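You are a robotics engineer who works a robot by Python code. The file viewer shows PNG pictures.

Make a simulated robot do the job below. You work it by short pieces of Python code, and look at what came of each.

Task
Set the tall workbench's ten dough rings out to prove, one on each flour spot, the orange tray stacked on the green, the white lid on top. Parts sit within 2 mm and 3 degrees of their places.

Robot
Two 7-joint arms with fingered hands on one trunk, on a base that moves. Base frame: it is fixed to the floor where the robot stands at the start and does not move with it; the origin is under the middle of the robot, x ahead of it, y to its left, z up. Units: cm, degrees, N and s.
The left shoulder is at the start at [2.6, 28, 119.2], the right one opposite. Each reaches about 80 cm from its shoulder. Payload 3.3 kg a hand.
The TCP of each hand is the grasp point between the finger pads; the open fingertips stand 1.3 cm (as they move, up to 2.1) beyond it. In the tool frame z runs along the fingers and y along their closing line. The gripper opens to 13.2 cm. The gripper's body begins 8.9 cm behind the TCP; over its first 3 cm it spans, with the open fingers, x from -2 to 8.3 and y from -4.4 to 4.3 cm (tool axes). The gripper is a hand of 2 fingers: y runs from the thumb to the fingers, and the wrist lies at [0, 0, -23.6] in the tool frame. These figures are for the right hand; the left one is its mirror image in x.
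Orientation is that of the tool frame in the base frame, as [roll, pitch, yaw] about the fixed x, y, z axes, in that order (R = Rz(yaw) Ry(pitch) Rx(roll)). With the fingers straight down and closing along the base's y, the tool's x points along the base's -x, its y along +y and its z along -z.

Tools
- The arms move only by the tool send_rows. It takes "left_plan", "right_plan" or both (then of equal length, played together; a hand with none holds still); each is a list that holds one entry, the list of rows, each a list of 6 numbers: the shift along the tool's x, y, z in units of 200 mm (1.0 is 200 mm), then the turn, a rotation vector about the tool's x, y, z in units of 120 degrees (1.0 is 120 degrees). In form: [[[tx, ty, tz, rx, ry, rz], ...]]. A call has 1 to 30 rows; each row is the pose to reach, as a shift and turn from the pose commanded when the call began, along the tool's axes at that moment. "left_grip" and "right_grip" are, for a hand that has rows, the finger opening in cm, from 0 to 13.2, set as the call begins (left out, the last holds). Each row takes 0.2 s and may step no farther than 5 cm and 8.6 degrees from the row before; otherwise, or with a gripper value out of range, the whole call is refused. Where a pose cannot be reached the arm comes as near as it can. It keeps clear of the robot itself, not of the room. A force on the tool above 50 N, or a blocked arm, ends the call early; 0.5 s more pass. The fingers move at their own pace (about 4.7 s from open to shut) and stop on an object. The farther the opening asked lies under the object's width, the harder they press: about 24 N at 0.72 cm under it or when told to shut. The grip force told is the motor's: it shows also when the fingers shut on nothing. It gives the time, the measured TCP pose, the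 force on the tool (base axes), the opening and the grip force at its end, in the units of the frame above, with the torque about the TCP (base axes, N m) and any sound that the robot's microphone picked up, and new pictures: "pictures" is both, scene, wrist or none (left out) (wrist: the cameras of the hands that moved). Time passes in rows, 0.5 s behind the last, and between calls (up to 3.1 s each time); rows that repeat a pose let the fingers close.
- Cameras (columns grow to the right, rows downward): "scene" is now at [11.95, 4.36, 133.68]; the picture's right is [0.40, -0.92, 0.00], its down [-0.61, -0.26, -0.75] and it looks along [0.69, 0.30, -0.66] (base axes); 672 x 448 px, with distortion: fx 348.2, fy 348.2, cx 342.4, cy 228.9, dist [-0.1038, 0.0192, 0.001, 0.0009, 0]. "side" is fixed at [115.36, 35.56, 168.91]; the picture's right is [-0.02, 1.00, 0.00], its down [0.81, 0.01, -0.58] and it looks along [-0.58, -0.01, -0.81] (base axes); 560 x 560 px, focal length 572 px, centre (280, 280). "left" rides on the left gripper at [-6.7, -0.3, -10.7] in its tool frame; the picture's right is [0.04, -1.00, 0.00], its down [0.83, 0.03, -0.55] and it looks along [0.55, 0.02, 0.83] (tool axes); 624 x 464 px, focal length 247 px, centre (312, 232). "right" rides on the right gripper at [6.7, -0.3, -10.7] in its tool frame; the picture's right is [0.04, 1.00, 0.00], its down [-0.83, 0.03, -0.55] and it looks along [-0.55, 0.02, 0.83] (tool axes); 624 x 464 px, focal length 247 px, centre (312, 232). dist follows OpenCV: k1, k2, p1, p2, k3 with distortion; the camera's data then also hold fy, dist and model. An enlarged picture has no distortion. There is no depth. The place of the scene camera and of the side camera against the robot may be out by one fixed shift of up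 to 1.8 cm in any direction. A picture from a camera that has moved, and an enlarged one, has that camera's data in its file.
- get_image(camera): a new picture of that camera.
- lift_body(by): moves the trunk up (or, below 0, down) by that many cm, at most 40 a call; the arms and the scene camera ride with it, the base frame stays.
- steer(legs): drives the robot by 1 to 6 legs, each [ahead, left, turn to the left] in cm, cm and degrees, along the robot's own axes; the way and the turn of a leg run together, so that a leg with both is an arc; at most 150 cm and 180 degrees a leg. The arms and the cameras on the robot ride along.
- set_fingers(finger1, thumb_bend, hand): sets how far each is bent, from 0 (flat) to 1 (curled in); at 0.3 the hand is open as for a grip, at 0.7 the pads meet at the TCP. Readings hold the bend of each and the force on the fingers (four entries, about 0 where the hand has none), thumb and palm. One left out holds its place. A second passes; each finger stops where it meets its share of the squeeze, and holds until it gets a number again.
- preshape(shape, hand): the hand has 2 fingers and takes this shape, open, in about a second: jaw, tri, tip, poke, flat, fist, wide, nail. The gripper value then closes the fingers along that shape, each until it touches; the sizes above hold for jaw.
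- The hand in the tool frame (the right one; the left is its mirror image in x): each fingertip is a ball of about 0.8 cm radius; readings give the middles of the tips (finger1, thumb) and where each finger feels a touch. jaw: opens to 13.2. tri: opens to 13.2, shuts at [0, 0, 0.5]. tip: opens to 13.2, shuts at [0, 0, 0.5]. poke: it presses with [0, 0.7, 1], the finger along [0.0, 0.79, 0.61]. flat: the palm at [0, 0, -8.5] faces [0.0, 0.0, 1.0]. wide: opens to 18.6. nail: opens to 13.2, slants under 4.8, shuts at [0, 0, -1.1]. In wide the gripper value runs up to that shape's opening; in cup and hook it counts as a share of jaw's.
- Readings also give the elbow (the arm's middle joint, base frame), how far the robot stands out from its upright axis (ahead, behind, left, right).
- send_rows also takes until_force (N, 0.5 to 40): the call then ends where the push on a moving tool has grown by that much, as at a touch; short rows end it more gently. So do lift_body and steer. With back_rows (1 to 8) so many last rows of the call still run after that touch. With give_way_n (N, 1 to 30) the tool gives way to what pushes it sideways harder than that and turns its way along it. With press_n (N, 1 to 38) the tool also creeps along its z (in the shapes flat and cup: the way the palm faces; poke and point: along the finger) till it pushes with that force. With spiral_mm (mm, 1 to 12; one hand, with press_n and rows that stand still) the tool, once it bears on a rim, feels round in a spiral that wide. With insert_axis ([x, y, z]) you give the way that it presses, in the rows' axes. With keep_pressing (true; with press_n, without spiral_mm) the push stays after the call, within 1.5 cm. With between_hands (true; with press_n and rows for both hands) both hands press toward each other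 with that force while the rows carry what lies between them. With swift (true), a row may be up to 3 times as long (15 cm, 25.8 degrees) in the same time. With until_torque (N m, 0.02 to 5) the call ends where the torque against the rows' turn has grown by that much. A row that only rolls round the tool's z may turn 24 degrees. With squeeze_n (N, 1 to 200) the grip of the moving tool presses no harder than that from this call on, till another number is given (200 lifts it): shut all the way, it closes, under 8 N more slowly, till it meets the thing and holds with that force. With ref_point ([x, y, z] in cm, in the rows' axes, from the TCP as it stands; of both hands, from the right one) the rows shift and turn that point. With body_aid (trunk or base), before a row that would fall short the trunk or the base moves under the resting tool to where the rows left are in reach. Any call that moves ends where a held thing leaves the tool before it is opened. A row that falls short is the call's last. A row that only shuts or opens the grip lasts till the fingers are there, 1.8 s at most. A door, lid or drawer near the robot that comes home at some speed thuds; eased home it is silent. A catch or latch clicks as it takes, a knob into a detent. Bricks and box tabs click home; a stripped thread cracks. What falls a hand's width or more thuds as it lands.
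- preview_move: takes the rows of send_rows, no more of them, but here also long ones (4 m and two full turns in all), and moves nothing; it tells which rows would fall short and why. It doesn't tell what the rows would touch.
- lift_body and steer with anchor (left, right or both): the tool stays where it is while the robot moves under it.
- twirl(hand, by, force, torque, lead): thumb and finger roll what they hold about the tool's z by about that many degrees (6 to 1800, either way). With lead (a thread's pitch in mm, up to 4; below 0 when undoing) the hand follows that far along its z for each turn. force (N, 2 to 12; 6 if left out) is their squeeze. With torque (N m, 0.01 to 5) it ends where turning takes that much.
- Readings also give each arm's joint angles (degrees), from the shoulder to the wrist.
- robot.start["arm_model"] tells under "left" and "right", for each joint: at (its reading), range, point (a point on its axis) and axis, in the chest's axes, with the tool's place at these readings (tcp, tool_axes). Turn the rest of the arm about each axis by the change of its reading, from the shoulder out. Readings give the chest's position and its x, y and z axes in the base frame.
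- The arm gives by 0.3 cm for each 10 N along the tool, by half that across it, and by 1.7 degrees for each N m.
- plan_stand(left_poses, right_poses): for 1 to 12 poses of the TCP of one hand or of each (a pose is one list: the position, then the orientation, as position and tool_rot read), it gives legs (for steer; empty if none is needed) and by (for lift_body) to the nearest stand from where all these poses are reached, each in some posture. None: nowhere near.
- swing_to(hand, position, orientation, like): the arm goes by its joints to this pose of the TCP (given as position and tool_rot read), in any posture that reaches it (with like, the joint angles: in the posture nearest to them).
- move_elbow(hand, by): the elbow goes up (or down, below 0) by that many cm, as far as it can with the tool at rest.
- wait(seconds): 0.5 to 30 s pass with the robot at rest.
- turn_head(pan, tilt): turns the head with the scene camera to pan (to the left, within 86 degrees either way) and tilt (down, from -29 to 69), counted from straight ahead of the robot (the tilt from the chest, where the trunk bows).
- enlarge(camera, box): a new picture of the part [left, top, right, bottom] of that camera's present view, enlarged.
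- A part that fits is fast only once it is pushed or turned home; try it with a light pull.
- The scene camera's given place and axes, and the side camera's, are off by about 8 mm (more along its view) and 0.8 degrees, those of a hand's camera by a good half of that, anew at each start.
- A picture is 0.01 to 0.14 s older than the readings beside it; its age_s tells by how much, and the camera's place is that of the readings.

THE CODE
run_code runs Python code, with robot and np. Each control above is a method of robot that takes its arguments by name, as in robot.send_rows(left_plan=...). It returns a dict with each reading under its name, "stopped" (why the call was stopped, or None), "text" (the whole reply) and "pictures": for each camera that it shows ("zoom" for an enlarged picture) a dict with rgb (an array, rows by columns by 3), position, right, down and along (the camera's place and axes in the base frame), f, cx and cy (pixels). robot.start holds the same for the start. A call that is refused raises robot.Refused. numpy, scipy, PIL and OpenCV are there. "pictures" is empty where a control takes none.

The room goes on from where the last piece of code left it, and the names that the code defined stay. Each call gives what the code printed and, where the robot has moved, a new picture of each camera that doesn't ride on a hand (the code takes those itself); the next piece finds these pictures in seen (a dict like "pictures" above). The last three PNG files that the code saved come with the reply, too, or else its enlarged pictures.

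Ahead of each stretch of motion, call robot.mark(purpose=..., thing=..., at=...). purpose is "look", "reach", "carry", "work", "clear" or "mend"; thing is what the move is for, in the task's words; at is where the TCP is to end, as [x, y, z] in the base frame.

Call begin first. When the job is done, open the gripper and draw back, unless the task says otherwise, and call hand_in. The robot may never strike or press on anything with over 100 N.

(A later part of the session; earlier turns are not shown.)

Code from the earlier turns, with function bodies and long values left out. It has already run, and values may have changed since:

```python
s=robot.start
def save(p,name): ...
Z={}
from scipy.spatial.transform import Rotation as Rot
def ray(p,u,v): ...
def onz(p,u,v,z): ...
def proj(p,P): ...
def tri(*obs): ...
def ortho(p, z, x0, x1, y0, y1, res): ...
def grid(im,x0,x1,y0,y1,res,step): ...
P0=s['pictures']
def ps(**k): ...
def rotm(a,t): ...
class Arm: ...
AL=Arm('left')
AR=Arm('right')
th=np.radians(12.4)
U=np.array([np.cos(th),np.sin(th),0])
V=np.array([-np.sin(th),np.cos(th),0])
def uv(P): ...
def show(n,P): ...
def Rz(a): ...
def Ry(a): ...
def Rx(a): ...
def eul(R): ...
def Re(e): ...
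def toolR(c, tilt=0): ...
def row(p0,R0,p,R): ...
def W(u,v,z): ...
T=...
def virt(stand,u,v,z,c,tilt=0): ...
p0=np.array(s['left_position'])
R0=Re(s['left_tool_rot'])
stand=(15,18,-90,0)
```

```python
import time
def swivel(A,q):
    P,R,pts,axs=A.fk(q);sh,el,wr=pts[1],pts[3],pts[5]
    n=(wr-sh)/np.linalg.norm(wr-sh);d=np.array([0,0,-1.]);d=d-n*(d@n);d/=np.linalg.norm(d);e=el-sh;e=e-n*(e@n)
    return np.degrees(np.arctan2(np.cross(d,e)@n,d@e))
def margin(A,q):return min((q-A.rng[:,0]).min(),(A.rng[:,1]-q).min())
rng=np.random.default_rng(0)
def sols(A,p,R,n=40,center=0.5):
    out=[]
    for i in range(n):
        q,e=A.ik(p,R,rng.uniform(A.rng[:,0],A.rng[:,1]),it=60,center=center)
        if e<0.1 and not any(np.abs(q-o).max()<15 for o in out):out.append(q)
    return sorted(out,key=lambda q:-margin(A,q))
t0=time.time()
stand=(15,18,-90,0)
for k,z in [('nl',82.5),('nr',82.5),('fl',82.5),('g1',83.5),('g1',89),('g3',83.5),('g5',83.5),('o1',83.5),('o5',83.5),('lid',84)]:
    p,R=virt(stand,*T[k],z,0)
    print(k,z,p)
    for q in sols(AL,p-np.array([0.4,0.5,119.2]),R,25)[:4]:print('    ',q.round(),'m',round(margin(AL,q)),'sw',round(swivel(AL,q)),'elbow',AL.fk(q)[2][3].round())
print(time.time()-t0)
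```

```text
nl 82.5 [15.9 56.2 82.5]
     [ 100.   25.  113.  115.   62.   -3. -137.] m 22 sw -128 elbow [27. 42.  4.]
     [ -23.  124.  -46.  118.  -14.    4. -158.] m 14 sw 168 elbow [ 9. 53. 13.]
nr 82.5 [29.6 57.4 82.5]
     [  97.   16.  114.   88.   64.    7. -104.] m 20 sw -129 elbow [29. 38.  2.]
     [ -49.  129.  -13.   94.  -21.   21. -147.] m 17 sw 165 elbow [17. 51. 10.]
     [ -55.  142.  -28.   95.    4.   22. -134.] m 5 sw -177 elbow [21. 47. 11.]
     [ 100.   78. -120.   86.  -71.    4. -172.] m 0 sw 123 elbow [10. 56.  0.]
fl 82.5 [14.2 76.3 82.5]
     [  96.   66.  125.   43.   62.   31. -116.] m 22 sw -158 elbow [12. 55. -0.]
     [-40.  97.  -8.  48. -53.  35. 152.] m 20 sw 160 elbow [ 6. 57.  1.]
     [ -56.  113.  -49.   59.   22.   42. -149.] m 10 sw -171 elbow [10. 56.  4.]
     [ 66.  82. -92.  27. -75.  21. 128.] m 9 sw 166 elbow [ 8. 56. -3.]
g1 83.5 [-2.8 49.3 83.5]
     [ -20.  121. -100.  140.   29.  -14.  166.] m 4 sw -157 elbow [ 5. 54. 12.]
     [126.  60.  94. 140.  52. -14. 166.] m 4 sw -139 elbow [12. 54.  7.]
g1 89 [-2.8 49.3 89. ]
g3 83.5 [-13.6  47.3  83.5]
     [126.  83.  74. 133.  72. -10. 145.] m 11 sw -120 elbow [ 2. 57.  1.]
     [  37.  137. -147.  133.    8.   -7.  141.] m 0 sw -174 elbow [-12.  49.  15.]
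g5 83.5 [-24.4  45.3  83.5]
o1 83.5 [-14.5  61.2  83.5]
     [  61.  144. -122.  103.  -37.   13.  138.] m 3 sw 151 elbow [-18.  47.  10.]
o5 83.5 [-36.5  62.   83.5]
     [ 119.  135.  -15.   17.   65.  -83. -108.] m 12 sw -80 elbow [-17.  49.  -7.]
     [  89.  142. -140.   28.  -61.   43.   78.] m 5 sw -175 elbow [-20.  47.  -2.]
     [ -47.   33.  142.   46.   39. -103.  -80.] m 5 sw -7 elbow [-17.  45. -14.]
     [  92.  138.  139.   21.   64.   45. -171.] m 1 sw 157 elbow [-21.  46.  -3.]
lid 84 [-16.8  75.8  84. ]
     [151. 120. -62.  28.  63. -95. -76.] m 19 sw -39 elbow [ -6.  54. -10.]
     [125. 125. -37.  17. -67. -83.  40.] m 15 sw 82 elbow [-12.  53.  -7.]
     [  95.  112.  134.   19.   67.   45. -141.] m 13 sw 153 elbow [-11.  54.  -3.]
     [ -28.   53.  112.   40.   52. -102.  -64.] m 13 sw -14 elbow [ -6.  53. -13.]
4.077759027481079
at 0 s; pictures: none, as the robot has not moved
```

```python
p0=np.array(s['right_position']);R0=Re(s['right_tool_rot'])
print(toolR(90,0),toolR(90,-20)[:,2],toolR(180,-20)[:,2])
def prev_virtual(stand,seq,pre=None):
    if pre is None: pre=[(np.array([50,-28,92]),toolR(90,-70))]
    rows=[row(p0,R0,*a) for a in pre]+[row(p0,R0,*virt(stand,*T[k],z,c,t)) for k,z,c,t in seq]
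    try:return robot.preview_move(right_plan=[rows])['text'].split('\n')[0]
    except Exception as e:return str(e)
def track(stand,seq,q):
    for k,z,c,t in seq:
        p,R=virt(stand,*T[k],z,c,t)
        q,e=AR.ik(p-np.array([0.4,-0.3,119.2]),R,q,center=0.3)
        print('   ',k,z,c,t,q.round(),'m',round(margin(AR,q)),'e',round(e,2),'sw',round(swivel(AR,q)),'el',AR.fk(q)[2][3].round())
stand=(12.5,4,85,12)
seq=[('nl',89,130,0),('nl',82.5,130,0),('nl',89,130,0),('g1',89,160,0),('g1',83.5,160,0),('g1',89,160,0),('nr',89,130,0),('nr',82.5,130,0),('g5',89,160,0),('g5',83.5,160,0)]
print(prev_virtual(stand,seq));track(stand,seq,[10,20,80,100,0,-100,0])
stand=(12.5,4,85,-2)
seq=[('fr',89,100,-20),('fr',82.5,100,-20),('fr',89,100,-20),('o5',89,160,-20),('o5',83.5,160,-20),('o5',89,160,-20),('fl',89,100,-20),('fl',82.5,100,-20),('o1',89,160,-20),('o1',83.5,160,-20),('o3',83,178,-20),('g3',90,190,-20),('lid',84,180,-20),('g3',95,190,-20)]
print(prev_virtual(stand,seq));track(stand,seq,[10,20,80,100,0,-100,0])
```

```text
[[-1.  0.  0.]
 [ 0.  1.  0.]
 [ 0.  0. -1.]] [ 0.34  0.   -0.94] [ 0.    0.34 -0.94]
right hand would fall short: row 1, 2, 3, 4, 5, 6, 7, 8, 9, 10, 11 (row 1: joint 3 at its end (1 is at the shoulder); short by 2.9 cm and 5.0 degrees; another posture of the arm reaches the last pose; with body_aid the robot looks for a place from which the rows are in reach)
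    nl 89 130 0 [  -0.    3.   88.  114.    0. -115. -133.] m 0 e 0.96 sw 0 el [  2. -32. -29.]
    nl 82.5 130 0 [   6.    2.   99.  102.  -25. -105. -119.] m 10 e 0.0 sw 7 el [  4. -32. -29.]
    nl 89 130 0 [  -0.    3.   88.  114.    0. -115. -133.] m 0 e 0.96 sw 0 el [  2. -32. -29.]
    g1 89 160 0 [  -0.    0.   48.  117.    0. -115. -123.] m 0 e 1.05 sw 0 el [  4. -30. -29.]
    g1 83.5 160 0 [   3.   -3.   55.  107.  -14. -107. -117.] m 8 e 0.0 sw 5 el [  5. -29. -29.]
    g1 89 160 0 [  -0.    0.   48.  117.    0. -115. -123.] m 0 e 1.05 sw 0 el [  4. -30. -29.]
    nr 89 130 0 [  -5.   12.  111.  103.    0. -115. -156.] m 0 e 0.24 sw 0 el [ -2. -37. -28.]
    nr 82.5 130 0 [   0.   13.  124.   90.  -34. -103. -135.] m 12 e 0.0 sw 6 el [  0. -37. -28.]
    g5 89 160 0 [  29.    9.   26.   77.  -18. -108.  -84.] m 7 e 0.0 sw 3 el [ 18. -34. -24.]
    g5 83.5 160 0 [ 28.  12.  26.  64. -34. -96. -70.] m 19 e 0.0 sw -4 el [ 17. -35. -24.]
right hand would fall short: row 1, 2, 3, 4, 5, 6, 7, 8, 9, 10, 11, 12, 13, 14, 15 (row 1: joint 3 at its end (1 is at the shoulder); short by 2.9 cm and 5.0 degrees; another posture of the arm reaches the last pose; with body_aid the robot looks for a place from which the rows are in reach)
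    fr 89 100 -20 [  -3.   46.  114.   80.  -11. -107. -114.] m 8 e 0.0 sw 12 el [ -0. -51. -18.]
    fr 82.5 100 -20 [  -3.   40.  115.   75.  -16.  -97. -111.] m 18 e 0.0 sw 11 el [ -0. -49. -20.]
    fr 89 100 -20 [  -3.   46.  113.   80.  -10. -107. -115.] m 8 e 0.0 sw 12 el [ -0. -51. -18.]
    o5 89 160 -20 [ 66.  33.  16.  29. -28. -79. -84.] m 27 e 0.0 sw -20 el [ 25. -45.  -7.]
    o5 83.5 160 -20 [ 63.  31.  17.  23. -14. -71. -96.] m 21 e 0.0 sw -16 el [ 25. -44.  -9.]
    o5 89 160 -20 [ 67.  34.  14.  27. -31. -78. -80.] m 25 e 0.0 sw -26 el [ 25. -45.  -7.]
    fl 89 100 -20 [   9.   37.   90.   93.  -11. -111.  -97.] m 4 e 0.0 sw 8 el [  5. -48. -21.]
    fl 82.5 100 -20 [   7.   31.   91.   88.  -13. -100.  -95.] m 15 e 0.0 sw 6 el [  5. -46. -23.]
    o1 89 160 -20 [  24.   18.   47.  105.   12. -115. -136.] m 0 e 1.68 sw 8 el [ 14. -39. -24.]
    o1 83.5 160 -20 [  32.   11.   67.   99.  -26. -111. -119.] m 4 e 0.0 sw 22 el [ 17. -36. -23.]
    o3 83 178 -20 [  43.   25.   57.   61.  -53.  -98. -100.] m 17 e 0.0 sw 11 el [ 20. -42. -17.]
    g3 90 190 -20 [  17.   -9.   49.  134.   -1. -115. -153.] m 0 e 6.12 sw 20 el [ 12. -26. -27.]
    lid 84 180 -20 [  55.   55.   46.   15.  -17.  -79. -144.] m 13 e 0.01 sw -34 el [ 15. -53.  -7.]
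    g3 95 190 -20 [  -6.   55.  -10.  144.   84. -115. -143.] m 0 e 8.08 sw -56 el [  3. -52. -17.]
at 0 s; pictures: scene, side
```

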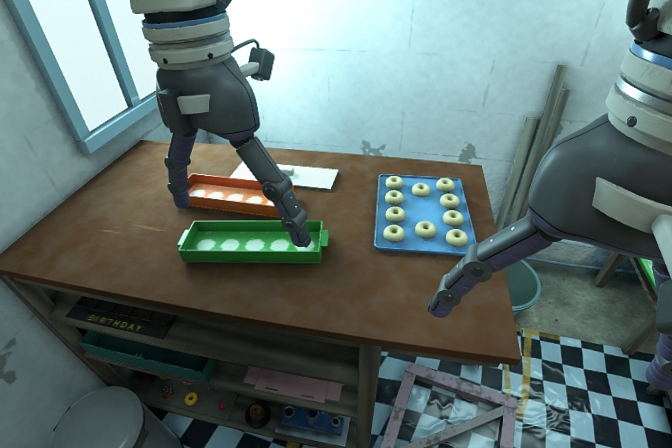

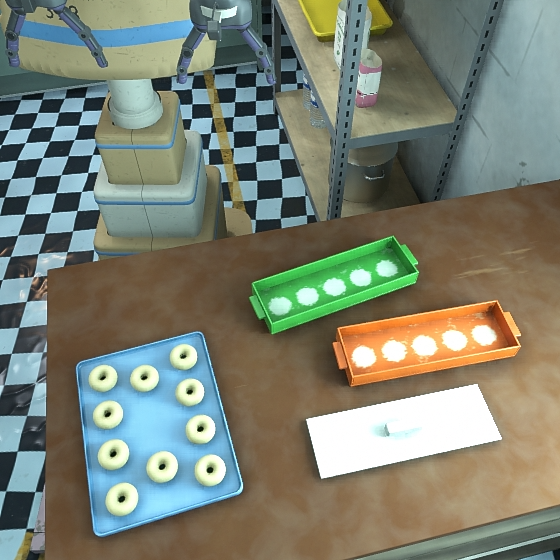

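```python
from scipy.optimize import minimize
def best_margin(A,p,zdir,q0):
    lo,hi=A.rng[:6,0],A.rng[:6,1]
    def con(x):
        P,R,_,_=A.fk(np.r_[x[:6]*50,0]);z=R[:,2]
        return np.r_[(P-p)/30,(z-zdir)[:2]]
    x0=np.r_[np.array(q0[:6])/50,0]
    r=minimize(lambda x:-x[6],x0,jac=lambda x:np.r_[np.zeros(6),-1],constraints=[dict(type='eq',fun=con),dict(type='ineq',fun=lambda x:np.r_[x[:6]-lo/50-x[6],hi/50-x[:6]-x[6]])],method='SLSQP',options=dict(maxiter=40))
    ok=np.abs(con(r.x)).max()<2e-3 and A.fk(np.r_[r.x[:6]*50,0])[1][2,2]<0
    return r.x[:6]*50,(r.x[6]*50 if ok else -99)
fams={'F1':[120,30,-120,80,-65,20],'F2':[100,25,113,90,62,10],'F3':[-30,120,-20,90,0,10]}
t0=time.time()
for f,q0 in fams.items():
    print(f,'rows r, cols az -15..120')
    for r_ in (24,28,34,40,46,52):
        line=''
        for az in range(-15,121,15):
            p=np.array([1.6+r_*np.cos(np.radians(az)),-28.2-r_*np.sin(np.radians(az)),-33])
            qq=list(q0)
            if f=='F1':qq[1]=az+30
            if f=='F2':qq[1]=az-30
            if f=='F3':qq[1]=180-az
            q,m=best_margin(AR,p,np.array([0,0,-1.]),qq)
            tag='1' if (q[2]<-60 and q[0]>60) else '2' if (q[2]>60 and q[0]>60) else '3' if q[1]>80 else 'd'
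            line+='%5.0f%s'%(m,'/'+tag)
        print(r_,line)
print(time.time()-t0)
```

```text
F1 rows r, cols az -15..120
24     7/1    7/1    7/1    7/1    7/3    7/1    7/1    7/1    7/3    7/3
28    17/1   17/1   17/1   12/1   17/3   17/3   17/1   15/3   17/3   14/3
34    24/1   22/1   19/1   14/1    5/1   32/3   29/3   18/3   28/3   12/3
40    24/1   22/1   19/1   16/1   10/1   35/3   34/3   24/3   34/3   12/3
46    22/1   20/1   19/1   17/1   14/1    8/1   38/3   33/3   26/3   13/3
52     1/1   -0/1   -1/1   -2/1   -3/1   -3/1    2/1   45/3   19/1    7/1
F2 rows r, cols az -15..120
24   -16/2   -5/2    6/2    7/2    7/2    7/2    7/2    7/2    7/2    7/2
28   -15/2   -4/2    7/2   16/2   17/2   17/2   17/2   17/2   17/2   17/2
34   -13/2   -2/2    9/2   20/2   30/2   32/2   32/2   32/2   31/2   19/d
40   -10/2    1/2   13/2   24/2   29/2   32/2   39/2   37/2   27/2   10/3
46    -6/2    6/2   19/2   24/2   26/2   29/2   36/2   34/2   18/d    8/3
52    -1/2   -0/2    1/2    2/2    4/2    8/2   19/2   13/2    2/2   -3/2
F3 rows r, cols az -15..120
24    -6/3    4/3    7/3    7/3    7/3    7/3    7/1    7/3 -250/d    7/3
28    -7/3    3/3   13/3   17/3   17/3   17/3   17/1   15/3 -265/d   17/3
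34   -10/3   -0/3    9/3   20/3   32/3   32/3   29/3   18/3 -132/3   20/3
40   -16/3   -5/3    4/3   13/3   26/3   35/3   34/3   24/3  -99/d    9/3
46   -25/3  -13/3   -3/3    5/3   13/3   30/3   38/3  -99/3-2736/d   -4/3
52   -44/3  -29/3  -15/3   -7/3   -4/3    4/3   24/3-21717/d  -99/3   -6/d
3.675565481185913
at 0 s; pictures: none, as the robot has not moved
```

```python
def clear(stand):
    ub,vb,h,dz=stand
    cs=[W(ub,vb,0)+Rz(h+12.4)@np.array([a*16,b*16,0]) for a in(1,-1) for b in(1,-1)]
    bench=44-max(c@U for c in cs)-9.3
    pts=[cs[1]+(cs[3]-cs[1])*t for t in np.linspace(0,1,20)]
    fr=min(np.hypot(41-c[0],max(0,c[1]-10)) for c in pts)-9.3
    return round(bench,1),round(fr,1),W(ub,vb,0)[:2]
poses=[('nl',83,-40,0),('nr',83,-40,0),('nr',89,-40,0),('g1',83.5,-24,0),('g1',89,-24,0),('g5',83.5,-24,0),('fr',82.5,-85,20),('fl',82.5,-85,20),('o1',83.5,-35,20),('o5',83.5,-35,20),('o5',89,-35,20),('o3',84,-2,20),('g3',90,10.6,20),('lid',83.5,0,20),('lid',83.5,0,30),('g3',94,10.6,20),('g3',94,10.6,30)]
print(toolR(-35,20)[:,2],toolR(-35,20)[:,0])
for stand in [(12.8,7,80,-4),(12.8,10,80,-4),(13,7,84,-4),(12.8,10,80,0),(12.8,10,80,-8),(13.6,11,83,-4)]:
    print(stand,clear(stand));line=''
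    for k,z,c,t in poses:
        p,R=virt(stand,*T[k],z,c,t);p=p-np.array([0.4,-0.3,119.2])
        az=np.degrees(np.arctan2(-p[1]-28,p[0]-1.6))
        q,m=best_margin(AR,p,R[:,2],[95,az-30,105,90,62,10])
        line+='%s/%g/%g:%.0f '%(k,z,t,m)
        if stand==(12.8,10,80,-4):
            q7,e=AR.ik(p,R,np.r_[q,90]);print('     ',k,z,round(az),q7.round(),round(e,2))
    print('  ',line)
```

```text
[ 0.2   0.28 -0.94] [0.54 0.77 0.34]
(12.8, 7, 80, -4) (np.float64(3.4), np.float64(4.0), array([11.  ,  9.59]))
   nl/83/0:22 nr/83/0:29 nr/89/0:24 g1/83.5/0:18 g1/89/0:15 g5/83.5/0:16 fr/82.5/20:32 fl/82.5/20:41 o1/83.5/20:29 o5/83.5/20:0 o5/89/20:7 o3/84/20:23 g3/90/20:19 lid/83.5/20:-36 lid/83.5/30:-33 g3/94/20:18 g3/94/30:14 
(12.8, 10, 80, -4) (np.float64(3.4), np.float64(4.7), array([10.35, 12.52]))
      nl 83 89 [117.  63.  86. 144.  84. -18. 172.] 8.09
      nr 83 111 [170.  68.  37. 121.  67.  -2. 172.] 7.95
      nr 89 111 [170.  56.  36. 123.  61.   9. 172.] 7.72
      g1 83.5 49 [106.  45. 113. 144.  84. -21. 172.] 10.26
      g1 89 49 [120.  42.  89. 144.  84.   2. 172.] 12.91
      g5 83.5 19 [ 99. -14. 107.  89.  75.   9. -61.] 0.0
      fr 82.5 98 [112.  79.  89.  61.  66.  -5. -68.] 0.0
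      fl 82.5 84 [ 87.  52.  99.  80.  72. -17. -56.] 0.0
      o1 83.5 44 [170.  81. 147.  78. -24.  29. 172.] 14.96
      o5 83.5 27 [86. 25. 83.  2. 67. -9.  1.] 0.01
      o5 89 27 [ 92.  18.  84.  19.  74.  -8. -11.] 0.01
      o3 84 34 [170.  77. 147.  98.  -6.   5. 172.] 9.43
      g3 90 31 [119.  19. 106. 144.  84.  -8. 172.] 5.63
      lid 83.5 51 [170.  78. 147.  74. -22.  23. 172.] 5.74
      lid 83.5 51 [170.  80. 147.  70. -12.  28. 172.] 3.7
      g3 94 31 [125.  18.  99. 144.  84.   1. 172.] 6.38
      g3 94 31 [128.  22. 101. 144.  84.  -0. 172.] 4.12
   nl/83/0:23 nr/83/0:25 nr/89/0:20 g1/83.5/0:13 g1/89/0:10 g5/83.5/0:15 fr/82.5/20:28 fl/82.5/20:43 o1/83.5/20:29 o5/83.5/20:28 o5/89/20:27 o3/84/20:23 g3/90/20:14 lid/83.5/20:-20 lid/83.5/30:-19 g3/94/20:13 g3/94/30:9 
(13, 7, 84, -4) (np.float64(4.1), np.float64(2.8), array([11.19,  9.63]))
   nl/83/0:21 nr/83/0:23 nr/89/0:19 g1/83.5/0:14 g1/89/0:11 g5/83.5/0:18 fr/82.5/20:26 fl/82.5/20:42 o1/83.5/20:30 o5/83.5/20:27 o5/89/20:26 o3/84/20:24 g3/90/20:15 lid/83.5/20:-19 lid/83.5/30:-17 g3/94/20:14 g3/94/30:10 
(12.8, 10, 80, 0) (np.float64(3.4), np.float64(4.7), array([10.35, 12.52]))
   nl/83/0:26 nr/83/0:29 nr/89/0:23 g1/83.5/0:17 g1/89/0:12 g5/83.5/0:16 fr/82.5/20:33 fl/82.5/20:35 o1/83.5/20:28 o5/83.5/20:27 o5/89/20:28 o3/84/20:23 g3/90/20:15 lid/83.5/20:-38 lid/83.5/30:-42 g3/94/20:14 g3/94/30:10 
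(12.8, 10, 80, -8) (np.float64(3.4), np.float64(4.7), array([10.35, 12.52]))
   nl/83/0:20 nr/83/0:22 nr/89/0:18 g1/83.5/0:11 g1/89/0:10 g5/83.5/0:15 fr/82.5/20:23 fl/82.5/20:39 o1/83.5/20:31 o5/83.5/20:27 o5/89/20:25 o3/84/20:24 g3/90/20:13 lid/83.5/20:-9 lid/83.5/30:-4 g3/94/20:14 g3/94/30:10 
(13.6, 11, 83, -4) (np.float64(3.3), np.float64(3.3), array([10.92, 13.66]))
   nl/83/0:22 nr/83/0:18 nr/89/0:14 g1/83.5/0:8 g1/89/0:5 g5/83.5/0:16 fr/82.5/20:19 fl/82.5/20:39 o1/83.5/20:30 o5/83.5/20:30 o5/89/20:29 o3/84/20:25 g3/90/20:8 lid/83.5/20:2 lid/83.5/30:2 g3/94/20:7 g3/94/30:4
at 0 s; pictures: none, as the robot has not moved
```

```python
stand=(13.2,9.5,82,0);print(clear(stand))
off=np.array([0.4,-0.3,119.2])
def f2(p,R):
    az=np.degrees(np.arctan2(-p[1]-28,p[0]-1.6))
    q,m=best_margin(AR,p,R[:,2],[95,az-30,105,90,62,10])
    Rq=AR.fk(np.r_[q,0])[1];a=np.degrees(Rot.from_matrix(Rq.T@R).as_rotvec()[2])
    return np.r_[q,a],m
for k,z,c,t in [('nl',98,-40,0),('nl',92,-40,0)]+poses+[('lid',83.5,-90,20),('lid',88,-90,20),('g3',94,-79.4,20),('lid',83.5,-90,25),('g3',94,-79.4,25)]:
    p,R=virt(stand,*T[k],z,c,t);q,m=f2(p-off,R);print(k,z,c,t,p,q.round(),round(m),'el',AR.fk(q)[2][3].round(),'sw',round(swivel(AR,q)))
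p,R=virt(stand,*T['nl'],98,-40,0);q1,m=f2(p-off,R);q0=np.array(s['right_joint angles'])
for t in np.linspace(0,1,11):
    P,Rq,pts,_=AR.fk(q0+(q1-q0)*t);print(round(t,1),(P+off).round(),Rq[:,2],(pts[3]+off).round(),'dev',np.linalg.norm(np.cross(P+off-p0,(p-p0)/np.linalg.norm(p-p0))).round())
```

```text
(np.float64(3.4), np.float64(3.7), array([10.85, 12.11]))
nl 98 -40 0 [  0.74 -58.47  98.  ] [ 132.   36.   68.  125.   65.   23. -141.] 19 el [ 17. -48.  15.] sw 130
nl 92 -40 0 [  0.74 -58.47  92.  ] [ 123.   43.   80.  125.   65.   11. -141.] 19 el [ 17. -50.  11.] sw 129
nl 83 -40 0 [  0.74 -58.47  83.  ] [ 110.   52.  103.  119.   59.   -2. -137.] 25 el [ 17. -53.   5.] sw 131
nr 83 -40 0 [-12.66 -61.56  83.  ] [ 144.   75.   68.  102.   58.    6. -149.] 26 el [  4. -57.   5.] sw 133
nr 89 -40 0 [-12.66 -61.56  89.  ] [ 149.   67.   56.  106.   63.   12. -151.] 21 el [  5. -56.   9.] sw 132
g1 83.5 -24 0 [ 18.3  -49.03  83.5 ] [  97.    8.  111.  129.   69.   -8. -118.] 15 el [ 30. -35.   3.] sw 123
g1 89 -24 0 [ 18.3  -49.03  89.  ] [ 103.    5.   99.  134.   74.    2. -122.] 10 el [ 30. -34.   6.] sw 121
g5 83.5 -24 0 [ 39.13 -42.06  83.5 ] [106.  -6. 130.  93.  51.  14. -70.] 17 el [ 30. -27.   6.] sw 142
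fr 82.5 -85 20 [ -7.74 -81.47  82.5 ] [140.  84.  77.  62.  54.   1. -76.] 30 el [  1. -57.   1.] sw 142
fl 82.5 -85 20 [  5.22 -78.13  82.5 ] [130.  64. 107.  86.  33.   0. -80.] 40 el [ 10. -55.   6.] sw 153
o1 83.5 -35 20 [ 31.54 -59.19  83.5 ] [103.  17. 119. 104.  56. -16. -93.] 28 el [ 28. -39.   5.] sw 135
o5 83.5 -35 20 [ 53.44 -56.92  83.5 ] [ 88.  17. 117.  37.  54.   9. -35.] 30 el [ 29. -39.  -2.] sw 145
o5 89 -35 20 [ 53.44 -56.92  89.  ] [ 97.  15. 119.  46.  56.  14. -42.] 28 el [ 29. -38.   2.] sw 145
o3 84 -2 20 [ 42.49 -58.05  84.  ] [ 100.   23.  124.   72.   61.    1. -103.] 23 el [ 27. -42.   3.] sw 144
g3 90 10.6 20 [ 28.72 -45.55  90.  ] [ 116.    9.  114.  130.   70.   -5. -154.] 14 el [ 27. -36.  12.] sw 142
lid 83.5 0 20 [ 35.85 -73.32  83.5 ] [  92.   64.  176.   32.   33.   47. -135.] -29 el [ 14. -54.  -2.] sw -159
lid 83.5 0 30 [ 35.85 -73.32  83.5 ] [  90.   70.  179.   36.   40.   40. -137.] -99 el [ 12. -55.  -3.] sw -155
g3 94 10.6 20 [ 28.72 -45.55  94.  ] [ 122.    6.  107.  132.   72.    2. -153.] 12 el [ 26. -34.  14.] sw 140
g3 94 10.6 30 [ 28.72 -45.55  94.  ] [ 125.   18.  108.  135.   75.   -2. -167.] 9 el [ 24. -40.  15.] sw 149
lid 83.5 -90 20 [ 35.85 -73.32  83.5 ] [ 89.  29. 114.  50.  51.  13.  -5.] 33 el [ 26. -45.  -2.] sw 131
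lid 88 -90 20 [ 35.85 -73.32  88.  ] [ 98.  28. 113.  57.  50.  17. -12.] 34 el [ 26. -44.   2.] sw 134
g3 94 -79.4 20 [ 28.72 -45.55  94.  ] [135. -16. 139. 137.  22.  -2. -36.] 7 el [ 23. -22.  19.] sw 147
lid 83.5 -90 25 [ 35.85 -73.32  83.5 ] [ 87.  23. 110.  60.  47.   6.  -5.] 37 el [ 27. -42.  -2.] sw 121
g3 94 -79.4 25 [ 28.72 -45.55  94.  ] [134. -19. 143. 139.  17.  -7. -31.] 4 el [ 23. -20.  18.] sw 145
0.0 [ 28.  -3. 113.] [ 0.03  0.   -1.  ] [ 21. -24. 141.] dev 1.0
0.1 [ 21.   7. 120.] [-0.04  0.37 -0.93] [ 21. -26. 141.] dev 12.0
0.2 [ 11.  11. 130.] [-0.21  0.65 -0.73] [ 21. -28. 142.] dev 27.0
0.3 [ -1.   8. 142.] [-0.45  0.77 -0.46] [ 21. -31. 142.] dev 43.0
0.4 [-13.  -2. 151.] [-0.69  0.69 -0.22] [ 20. -33. 142.] dev 56.0
0.5 [-22. -18. 154.] [-0.89  0.45 -0.11] [ 20. -36. 141.] dev 62.0
0.6 [-27. -35. 149.] [-0.98  0.15 -0.16] [ 19. -39. 140.] dev 60.0
0.7 [-28. -50. 138.] [-0.93 -0.1  -0.36] [ 19. -41. 139.] dev 50.0
0.8 [-22. -60. 123.] [-0.73 -0.23 -0.65] [ 19. -44. 138.] dev 34.0
0.9 [-12. -62. 108.] [-0.4  -0.18 -0.9 ] [ 18. -46. 136.] dev 16.0
1.0 [  1. -58.  98.] [-0. -0. -1.] [ 18. -48. 135.] dev 0.0
at 0 s; pictures: none, as the robot has not moved
```

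```python
pT,RT=virt(stand,*T['nl'],96,-40,0);q1,m=f2(pT-off,RT)
def boxd(p,lo,hi):return np.linalg.norm(np.maximum(np.maximum(np.array(lo)-p,p-np.array(hi)),0))
def seg(qa,qb,n=10):
    out=[AR.fk(qa+(qb-qa)*t) for t in np.linspace(0,1,n+1)]
    P=np.array([o[0] for o in out]);d=P[-1]-P[0]
    tt=np.clip((P-P[0])@d/(d@d),0,1);dev=np.linalg.norm(P-P[0]-tt[:,None]*d,axis=1).max()
    sink=min(P[0,2],P[-1,2])-P[:,2].min();L=np.linalg.norm(np.diff(P,axis=0),axis=1).sum()
    rot=sum(np.degrees(Rot.from_matrix(a[1].T@b[1]).magnitude()) for a,b in zip(out,out[1:]))
    cl=min(min(boxd(x,[-14,-25,-26],[13,25,6]),boxd(x,[-12,-12,0],[14,12,28])) for o in out[1:] for x in (o[0],o[2][3],o[2][5],(o[0]+o[2][5])/2))
    return dev,sink,L,rot,cl
def cost(qm):
    a=seg(q0,qm);b=seg(qm,q1)
    c=a[2]+b[2]+0.25*(a[3]+b[3])+0.05*(np.abs(qm-q0).sum()+np.abs(q1-qm).sum())
    for x in(a,b):c+=5*max(0,x[0]-14)**2+5*max(0,x[1]-2)**2+5*max(0,11-x[4])**2
    return c
best=None
for qm in ([60,40,0,60,0,-60,0],[70,30,0,30,0,-50,-20],[40,30,20,90,0,-90,-30]):
    r=minimize(cost,np.array(qm,float),method='L-BFGS-B',bounds=[(a+10,b-10) for a,b in AR.rng],options=dict(maxiter=40,eps=0.05))
    print(r.x.round(),round(r.fun),np.round(seg(q0,r.x)),np.round(seg(r.x,q1)))
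    if best is None or r.fun<best.fun:best=r
qm=best.x
for qa,qb in((q0,qm),(qm,q1)):
  for t in np.linspace(0,1,6):
    P,Rq,pts,_=AR.fk(qa+(qb-qa)*t);print(round(t,1),(P+off).round(),Rq[:,2],Rq[:,0],(pts[3]+off).round())
pL=np.array(s['left_position']);RL=Re(s['left_tool_rot'])
print(robot.preview_move(left_plan=[[row(pL,RL,[27,7,111.3],RL)]])['text'])
```

```text
[160.   5.  50. 134. -74.  49.  -0.] 960 [ 17.   0.  67. 252.   0.] [ 16.   0.  64. 248.  10.]
[160.   5.  50. 134. -74.  49. -19.] 960 [ 17.   0.  67. 270.   0.] [ 16.   0.  64. 231.  10.]
[160.   4.  50. 134. -74.  49.  20.] 960 [ 17.   0.  67. 232.   0.] [ 16.   0.  64. 267.  10.]
0.0 [ 28.  -3. 113.] [ 0.03  0.   -1.  ] [-1.   -0.   -0.03] [ 21. -24. 141.]
0.2 [ 15.   3. 121.] [ 0.04  0.26 -0.97] [-0.73 -0.66 -0.2 ] [ 18. -25. 143.]
0.4 [  2.   2. 128.] [-0.01  0.47 -0.88] [-0.04 -0.88 -0.47] [ 16. -26. 145.]
0.6 [ -9.  -4. 131.] [-0.1   0.64 -0.77] [ 0.67 -0.53 -0.52] [ 13. -29. 146.]
0.8 [-17. -14. 131.] [-0.24  0.74 -0.63] [ 0.97  0.14 -0.21] [ 12. -31. 147.]
1.0 [-20. -23. 128.] [-0.42  0.75 -0.51] [0.7  0.63 0.34] [ 10. -33. 147.]
0.0 [-20. -23. 128.] [-0.42  0.75 -0.51] [0.7  0.63 0.34] [ 10. -33. 147.]
0.2 [-25. -34. 125.] [-0.67  0.53 -0.52] [-0.11  0.62  0.77] [ 13. -36. 145.]
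0.4 [-24. -46. 119.] [-0.75  0.27 -0.61] [-0.65 -0.1   0.75] [ 15. -40. 143.]
0.6 [-19. -54. 110.] [-0.64  0.06 -0.77] [-0.46 -0.83  0.31] [ 17. -43. 140.]
0.8 [-10. -58. 102.] [-0.37 -0.02 -0.93] [ 0.25 -0.97 -0.08] [ 18. -46. 137.]
1.0 [  1. -58.  96.] [-0. -0. -1.] [ 0.85 -0.53  0.  ] [ 18. -49. 133.]
every row is in reach
left fingertips at the last pose, as now bent (base frame): [[26.7, 14.2, 110.8], [26.7, -0.7, 110.8]]
at 0 s; pictures: scene, side
```

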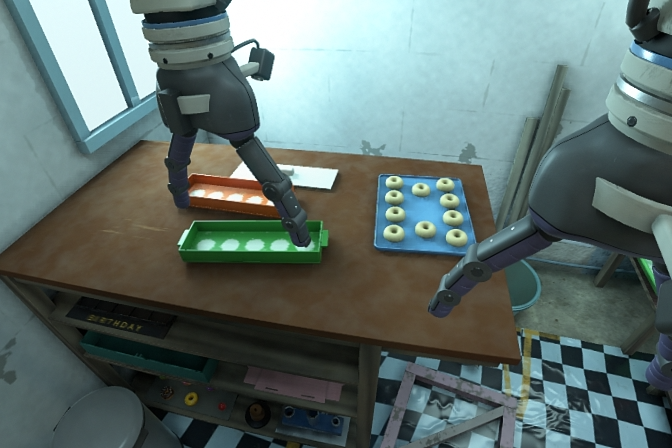

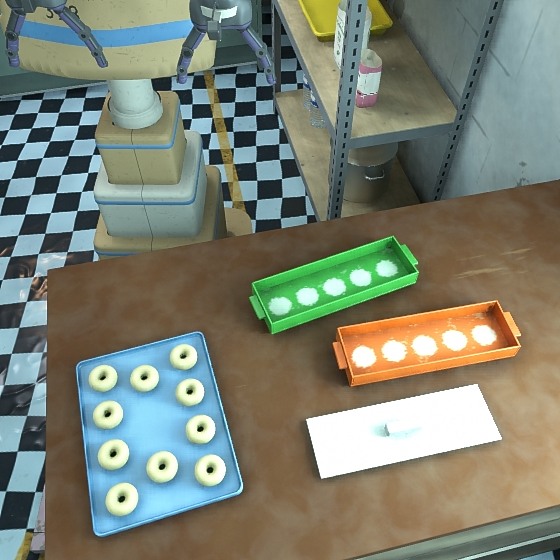

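```python
def fkv(A,Q):
    n=len(Q);R=np.tile(np.eye(3),(n,1,1));t=np.zeros((n,3));pts=[]
    for i in range(7):
        pts.append(R@A.pt[i]+t);a=A.ax[i];K=np.array([[0,-a[2],a[1]],[a[2],0,-a[0]],[-a[1],a[0],0]]);an=np.radians(Q[:,i]-A.at[i])[:,None,None]
        Ri=np.eye(3)+np.sin(an)*K+(1-np.cos(an))*(K@K)
        t=t+np.einsum('nij,nj->ni',R,A.pt[i]-Ri@A.pt[i]);R=R@Ri
    return R@A.tcp+t,R@A.R,np.stack(pts,1)
def boxv(p,lo,hi):return np.linalg.norm(np.maximum(np.maximum(np.array(lo)-p,p-np.array(hi)),0),axis=-1)
def seg(qa,qb,n=12):
    P,R,pts=fkv(AR,qa+(qb-qa)*np.linspace(0,1,n+1)[:,None]);d=P[-1]-P[0]
    tt=np.clip((P-P[0])@d/(d@d+1e-9),0,1);dev=np.linalg.norm(P-P[0]-tt[:,None]*d,axis=1).max()
    sink=min(P[0,2],P[-1,2])-P[:,2].min();L=np.linalg.norm(np.diff(P,axis=0),axis=1).sum()
    rot=np.degrees(np.arccos(np.clip((np.einsum('nij,nij->n',R[1:],R[:-1])-1)/2,-1,1))).sum()
    X=np.concatenate([P,pts[:,3],pts[:,5],(P+pts[:,5])/2])
    cl=min(boxv(X,[-14,-25,-26],[13,25,6]).min(),boxv(X,[-12,-12,0],[14,12,28]).min(),boxv(X,[25,17,-10],[42,36,25]).min()-4)
    return dev,sink,L,rot,cl,P[:,2].min()
def cost(x):
    qs=[q0]+list(x.reshape(-1,7))+[q1];c=0
    for qa,qb in zip(qs,qs[1:]):
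        a=seg(qa,qb);c+=a[2]+0.25*a[3]+0.05*np.abs(qa-qb).sum()+3*max(0,a[0]-15)**2+3*max(0,a[1]-2)**2+100*max(0,11-a[4])**2+5*max(0,-24-a[5])**2
    return c
res=[]
for k,n in((1,10),(2,8)):
  for i in range(n):
    if k==1:x=np.array([rng.uniform(30,100),rng.uniform(0,70),rng.uniform(-60,60),rng.uniform(15,80),0,-50,0.])
    else:x=np.array([[rng.uniform(50,100),rng.uniform(0,60),rng.uniform(-80,0),rng.uniform(15,80),-50,-30,30.],[rng.uniform(50,100),rng.uniform(0,60),rng.uniform(20,100),rng.uniform(15,80),50,-30,-60.]]).ravel()
    r=minimize(lambda y:cost(y*10),x/10,method='SLSQP',bounds=[((a+10)/10,(b-10)/10) for a,b in AR.rng]*k,options=dict(maxiter=60,eps=0.005));res.append((r.fun,r.x*10))
for k in(7,14):
    f,x=min([r for r in res if len(r[1])==k],key=lambda r:r[0]);qs=[q0]+list(x.reshape(-1,7))+[q1];print('cost',round(f),x.round())
    for qa,qb in zip(qs,qs[1:]):
        print(np.round(seg(qa,qb)))
        for t in np.linspace(0.25,1,4):
            P,Rq,pts,_=AR.fk(qa+(qb-qa)*t);print('   ',(P+off).round(),Rq[:,2],Rq[:,0],(pts[3]+off).round())
```

```text
cost 879 [118. 137.  -8.  85. -74. 105. -72.]
[ 23.   0.  84. 250.  11.  -6.]
    [ 26.  -8. 131.] [-0.16  0.65 -0.74] [-0.81 -0.52 -0.28] [ 20. -41. 138.]
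    [ 20. -26. 143.] [-0.07  0.97 -0.23] [-0.18 -0.23 -0.95] [ 12. -54. 129.]
    [  5. -41. 144.] [0.16 0.97 0.16] [ 0.75 -0.01 -0.66] [ -3. -57. 119.]
    [-14. -39. 138.] [0.46 0.84 0.29] [ 0.81 -0.53  0.26] [-18. -49. 112.]
[ 25.   0.  94. 313.  19. -23.]
    [-15. -34. 143.] [0.38 0.89 0.24] [-0.11 -0.21  0.97] [ -9. -55. 116.]
    [-29. -31. 135.] [-0.21  0.97  0.1 ] [-0.95 -0.23  0.19] [  0. -58. 121.]
    [-30. -44. 110.] [-0.6   0.56 -0.58] [-0.21 -0.8  -0.56] [ 10. -56. 127.]
    [  1. -58.  96.] [-0. -0. -1.] [ 0.85 -0.53  0.  ] [ 18. -49. 133.]
cost 305 [101.  85. -49. 104. -45.  89. -42.  73.  38.  14. 121.  66.  91. -42.]
[  7.   0.  40. 185.  11.  -6.]
    [ 26.  -4. 120.] [-0.27  0.43 -0.86] [-0.8  -0.6  -0.05] [ 24. -35. 138.]
    [ 25. -10. 128.] [-0.38  0.73 -0.57] [-0.39 -0.69 -0.61] [ 22. -45. 132.]
    [ 24. -20. 132.] [-0.34  0.89 -0.31] [ 0.16 -0.27 -0.95] [ 16. -53. 126.]
    [ 20. -30. 133.] [-0.21  0.96 -0.2 ] [ 0.75  0.03 -0.66] [  6. -57. 122.]
[  9.   0.  31. 168.  11.  11.]
    [ 14. -26. 137.] [-0.41  0.87 -0.28] [ 0.91  0.4  -0.11] [ 12. -56. 122.]
    [  7. -26. 138.] [-0.56  0.76 -0.33] [0.59 0.65 0.48] [ 17. -54. 121.]
    [  2. -30. 136.] [-0.65  0.68 -0.35] [0.03 0.47 0.88] [ 21. -51. 119.]
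    [ -0. -35. 130.] [-0.7   0.64 -0.3 ] [-0.45 -0.07  0.89] [ 24. -47. 115.]
[ 14.   0.  54. 180.  11. -23.]
    [-10. -42. 126.] [-0.74  0.51 -0.44] [-0.67 -0.62  0.4 ] [ 24. -48. 121.]
    [-14. -48. 116.] [-0.65  0.34 -0.67] [-0.33 -0.93 -0.16] [ 23. -48. 125.]
    [-10. -54. 104.] [-0.4   0.16 -0.9 ] [ 0.35 -0.88 -0.31] [ 21. -49. 130.]
    [  1. -58.  96.] [-0. -0. -1.] [ 0.85 -0.53  0.  ] [ 18. -49. 133.]
at 0 s; pictures: none, as the robot has not moved
```

```python
def extra(qa,qb,n=12):
    P,R,pts=fkv(AR,qa+(qb-qa)*np.linspace(0,1,n+1)[:,None])
    r=np.hypot(P[:,0]-1.6,P[:,1]+28)
    return (np.maximum(0,P[:,2]-3)**2).sum()+(np.maximum(0,27-r)**2).sum()+(np.maximum(0,-4-P[:,0])**2).sum()
def cost2(x):
    qs=[q0]+list(x.reshape(-1,7))+[q1]
    return cost(x)+sum(extra(a,b) for a,b in zip(qs,qs[1:]))
inits={1:[[20,10,30,70,0,-60,0]],2:[[40,30,-30,80,-50,-40,40],[50,20,90,80,50,-40,-90]],3:[[60,30,-50,90,-70,-40,60],[20,10,30,90,0,-80,-20],[60,10,100,95,70,-50,-100]]}
SW={}
for k,x0 in inits.items():
    res=[]
    for i in range(6):
        x=np.array(x0,float).ravel()+(rng.normal(0,20,7*k) if i else 0)
        r=minimize(lambda y:cost2(y*10)/20,x/10,method='SLSQP',bounds=[((a+8)/10,(b-8)/10) for a,b in AR.rng]*k,options=dict(maxiter=120,eps=0.005));res.append((r.fun*20,r.x*10))
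    f,x=min(res,key=lambda r:r[0]);SW[k]=x.reshape(-1,7);qs=[q0]+list(SW[k])+[q1];print('cost',round(f),x.round())
    for qa,qb in zip(qs,qs[1:]):
        print(np.round(seg(qa,qb)))
        for t in np.linspace(1/3,1,3):
            P,Rq,pts,_=AR.fk(qa+(qb-qa)*t);print('   ',(P+off).round(),Rq[:,2],Rq[:,0],(pts[3]+off).round())
```

```text
cost 3397 [-48.  57. 103.  10. -76.  96. -21.]
[ 31.   8. 148. 320.   9. -14.]
    [ 36.  -7. 132.] [-0.51  0.79  0.34] [-0.81 -0.57  0.12] [ 30. -35. 115.]
    [ 38. -58. 108.] [0.54 0.05 0.84] [-0.62  0.7   0.36] [ 10. -47.  98.]
    [ -1. -82. 119.] [ 0.43 -0.33  0.84] [ 0.74  0.67 -0.11] [ -8. -55. 111.]
[ 21.   0.  87. 292.  25. -23.]
    [  5. -82. 129.] [-0.08 -0.14  0.99] [ 0.83 -0.56 -0.01] [  5. -53. 103.]
    [-18. -74. 125.] [-0.98 -0.05  0.22] [-0.03 -0.94 -0.34] [ 20. -51. 113.]
    [  1. -58.  96.] [-0. -0. -1.] [ 0.85 -0.53  0.  ] [ 18. -49. 133.]
cost 297 [  47.   33.  -49.  136.  -76. -107.   99.   16.   20.   77.  136.   76. -107. -120.]
[ 15.   1.  46. 117.  11. -12.]
    [ 39.   1. 107.] [ 0.37  0.39 -0.84] [-0.92  0.04 -0.39] [ 30. -30. 129.]
    [ 48.  -4. 108.] [ 0.79  0.44 -0.42] [-0.61  0.54 -0.58] [ 30. -37. 115.]
    [ 48. -24. 108.] [ 0.99 -0.15 -0.05] [ 0.09  0.81 -0.57] [ 22. -43. 103.]
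[ 15.   0.  69.  60.  11. -16.]
    [ 48. -40. 116.] [ 0.84 -0.47 -0.26] [ 0.31  0.82 -0.48] [ 20. -42. 100.]
    [ 37. -60. 113.] [ 0.75 -0.52 -0.41] [ 0.4   0.85 -0.36] [ 16. -42.  97.]
    [ 15. -72. 103.] [ 0.54 -0.77 -0.35] [ 0.65  0.64 -0.42] [ 10. -41.  94.]
[ 15.   0.  43. 132.  16. -23.]
    [  6. -78. 109.] [ 0.02 -0.96 -0.27] [ 0.97  0.08 -0.23] [ 22. -44. 105.]
    [ -3. -73. 103.] [-0.29 -0.67 -0.69] [ 0.92 -0.39 -0.02] [ 25. -46. 121.]
    [  1. -58.  96.] [-0. -0. -1.] [ 0.85 -0.53  0.  ] [ 18. -49. 133.]
cost 279 [  47.   34.  -51.  136.  -76. -107.   99.   25.   11.   65.  136.   76. -107. -126.   88.   -4.   72.  136.   68.  -16. -132.]
[ 15.   0.  45. 114.  11. -13.]
    [ 39.   1. 107.] [ 0.37  0.38 -0.85] [-0.92  0.04 -0.39] [ 30. -30. 129.]
    [ 48.  -4. 106.] [ 0.78  0.43 -0.45] [-0.62  0.52 -0.59] [ 30. -37. 114.]
    [ 48. -24. 106.] [ 0.99 -0.13 -0.07] [ 0.06  0.8  -0.6 ] [ 22. -43. 103.]
[ 15.   0.  60.  49.  11. -17.]
    [ 49. -36. 116.] [ 0.89 -0.39 -0.25] [ 0.22  0.83 -0.51] [ 21. -41. 101.]
    [ 42. -54. 114.] [ 0.84 -0.38 -0.38] [ 0.24  0.9  -0.37] [ 19. -39.  98.]
    [ 26. -66. 102.] [ 0.73 -0.59 -0.34] [ 0.47  0.8  -0.38] [ 15. -36.  94.]
[  6.   0.  16.  73.  11. -17.]
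    [ 23. -71. 104.] [ 0.45 -0.83 -0.32] [ 0.8   0.54 -0.28] [ 23. -34. 100.]
    [ 19. -71. 103.] [ 0.15 -0.87 -0.47] [ 0.96  0.25 -0.15] [ 29. -32. 109.]
    [ 17. -66. 102.] [-0.04 -0.71 -0.71] [ 1.    0.02 -0.08] [ 31. -29. 119.]
[  5.   0.  23.  59.  18. -23.]
    [ 10. -67. 103.] [-0.15 -0.56 -0.81] [ 0.97 -0.22 -0.02] [ 29. -36. 126.]
    [  4. -64. 100.] [-0.14 -0.31 -0.94] [ 0.91 -0.41  0.01] [ 25. -43. 131.]
    [  1. -58.  96.] [-0. -0. -1.] [ 0.85 -0.53  0.  ] [ 18. -49. 133.]
at 0 s; pictures: none, as the robot has not moved
```

```python
LOG=[]
def st(r,h='right'):
    global last
    last=r;LOG.append({k:v for k,v in r.items() if k!='pictures'})
    print('t',r.get('clock'),'stopped',r['stopped'],'|',r[h+'_position'],r[h+'_tool_rot'],'F',r[h+'_ft_force'],'gap',r[h+'_finger_gap'],'gf',r[h+'_gripper_force'],'q',r[h+'_joint angles'],'chest',r['chest position'])
def chest(r):return np.array(r['chest position']),np.array(r['chest axes']).T
def swing_q(q,r):
    pc,Rc=chest(r);P,R,_,_=AR.fk(q)
    return robot.swing_to(hand='right',position=list(Rc@P+pc),orientation=list(eul(Rc@R)),like=list(map(float,q)))
robot.mark(purpose='reach',thing='dough ring',at=list(map(float,W(*T['nl'],96))))
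r=swing_q(SW[2][0],s);st(r);print(r['text'])
if np.abs(np.array(r['right_joint angles'])-SW[2][0]).max()<20:
    r=swing_q(SW[2][1],r);st(r)
```

```text
t 3.8 stopped None | [48.32, -23.77, 106.44] [95.5, 35.1, 84.5] F [-0.4, -0.5, -0.5] gap 13.19 gf 0.0 q [63.7, 41.1, -73.1, 137.0, -53.3, -107.2, 96.4] chest [0.89, 0.08, 119.25]
clock: 3.8
left_position: [31.42, 26.19, 111.21]
left_tool_rot: [-179.9, -0.2, -179.9]
left_ft_force: [0.5, -0.2, 0.1]
left_moment: [0.03, 0.06, 0.0]
left_finger_gap: 13.2
left_gripper_force: 0.0
left_shape: jaw
left_bend: [0.3, 0.3]
left_finger forces: [0.0, 0.1, 0.0, 0.1, 0.0, 0.1]
left_fingertips: [[-0.05, 7.36, 0.5], [0.01, -7.56, 0.49]]
left_joint angles: [147.6, 35.7, -111.5, 116.3, -83.5, 45.4, -105.5]
left_elbow: [17.52, 42.69, 139.75]
right_position: [48.32, -23.77, 106.44]
right_tool_rot: [95.5, 35.1, 84.5]
right_ft_force: [-0.4, -0.5, -0.5]
right_moment: [0.0, -0.01, -0.03]
right_finger_gap: 13.19
right_gripper_force: 0.0
right_shape: jaw
right_bend: [0.3, 0.3]
right_finger forces: [0.0, 0.0, 0.0, 0.0, 0.1, 0.0]
right_fingertips: [[-0.05, 7.38, 0.45], [-0.01, -7.41, 0.51]]
right_joint angles: [63.7, 41.1, -73.1, 137.0, -53.3, -107.2, 96.4]
right_elbow: [23.93, -45.06, 108.95]
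trunk travel left (down, up): [-47.3, 28.8]
robot x, y, heading: [0.02, 0.0, -0.0]
stands out: [50.8, 28.0, 49.7, 51.8]
chest position: [0.89, 0.08, 119.25]
chest axes: [[0.9996, 0.0, -0.0294], [0.0, 1.0, 0.0], [0.0294, 0.0, 0.9996]]
head pan, tilt: [23.3, 41.1]
at 4 s; pictures: scene, side
```

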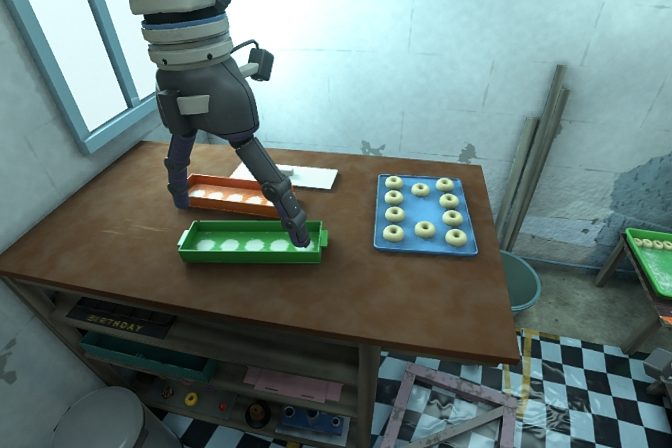

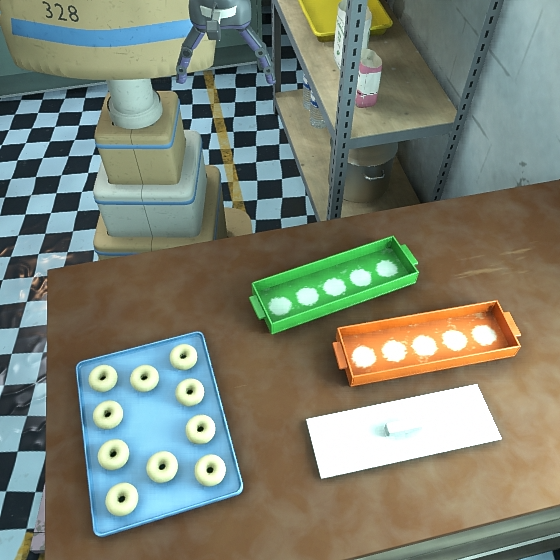

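```python
z1=robot.enlarge(camera='scene',box=[520,200,672,400])['pictures']['zoom'];save(z1,'t2.png')
z2=robot.get_image(camera='right')['pictures']['right'];save(z2,'t2r.png')
qa=np.array(r['right_joint angles']);print(np.round(seg(qa,SW[2][1])))
for t in np.linspace(0,1,6):
    P,Rq,pts,_=AR.fk(qa+(SW[2][1]-qa)*t);print('   ',(P+off).round(),Rq[:,2],Rq[:,0],(pts[3]+off).round())
```

```text
[ 18.   0.  75.  58.  11. -16.]
    [ 48. -24. 108.] [ 0.99 -0.15 -0.04] [ 0.1   0.81 -0.57] [ 24. -46. 110.]
    [ 49. -29. 117.] [ 0.95 -0.3  -0.1 ] [ 0.22  0.84 -0.5 ] [ 23. -44. 107.]
    [ 48. -39. 121.] [ 0.9  -0.38 -0.22] [ 0.27  0.87 -0.41] [ 21. -44. 103.]
    [ 43. -53. 119.] [ 0.85 -0.43 -0.3 ] [ 0.33  0.88 -0.34] [ 19. -43. 100.]
    [ 32. -65. 112.] [ 0.76 -0.56 -0.33] [ 0.47  0.82 -0.32] [ 15. -42.  97.]
    [ 15. -72. 103.] [ 0.54 -0.77 -0.35] [ 0.65  0.64 -0.42] [ 10. -41.  94.]
at 4 s; pictures: t2.png, t2r.png
```

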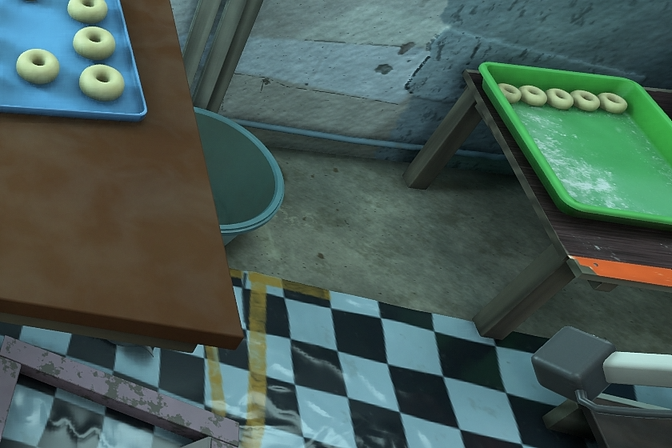

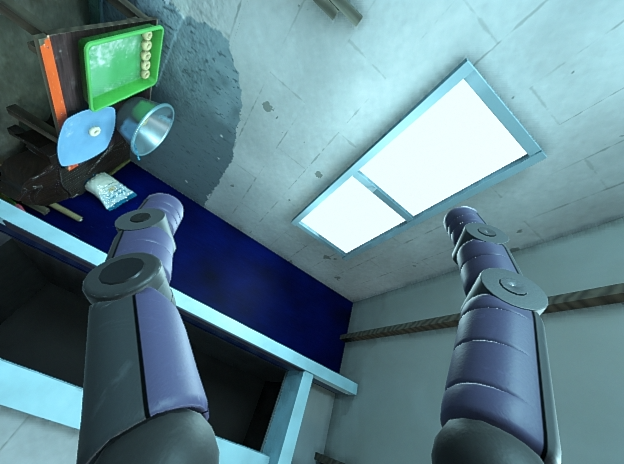

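```python
pw=onz(z1,380,160,0);show('far wall',pw)
show('low table leg',onz(z1,485,335,0));show('low table leg',onz(z1,412,186,0))
o,d=ray(z2,353,303);k=(pw@U-o@U)/(d@U);show('wall corner',o+k*d)
o,d=ray(z2,200,210);k=(pw@U-o@U)/(d@U);show('wall corner',o+k*d);vw=(o+k*d)@V
for px in [(358,390),(0,205),(305,375)]:
    o,d=ray(z2,*px);k=(vw-o@V)/(d@V);show('window on wall',o+k*d)
print(tri((z1,572,258),(z2,35,38)))
```

```text
far wall [168.93 -66.88   0.  ] uv [ 150.63 -101.6     0.  ]
low table leg [124.93 -81.33   0.  ] uv [ 104.55 -106.26    0.  ]
low table leg [162.63 -73.1    0.  ] uv [ 143.14 -106.31    0.  ]
wall corner [ 191.44 -169.25  239.36] uv [ 150.63 -206.41  239.36]
wall corner [ 192.41 -173.66   76.33] uv [ 150.63 -210.93   76.33]
window on wall [ 126.44 -188.17  264.35] uv [  83.08 -210.93  264.35]
window on wall [ 128.15 -187.79   -4.09] uv [  84.84 -210.93   -4.09]
window on wall [ 119.09 -189.79  210.95] uv [  75.56 -210.93  210.95]
(array([ -0.76,  12.3 , 143.2 ]), [1.91, 1.91])
at 4 s; pictures: none, as the robot has not moved
```

```python
r=swing_q(SW[2][1],r);st(r)
qa=np.array(r['right_joint angles']);print(np.round(seg(qa,q1)),swivel(AR,qa))
```

```text
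t 8.2 stopped None | [14.7, -71.23, 102.96] [113.8, 25.5, 45.5] F [-0.3, 0.1, -1.1] gap 13.19 gf 0.1 q [48.6, 18.6, 96.0, 136.2, 30.4, -107.4, -117.6] chest [0.79, -0.27, 119.13]
[ 16.   0.  44. 135.  17. -23.] 55.65719188200974
at 8 s; pictures: scene, side
```

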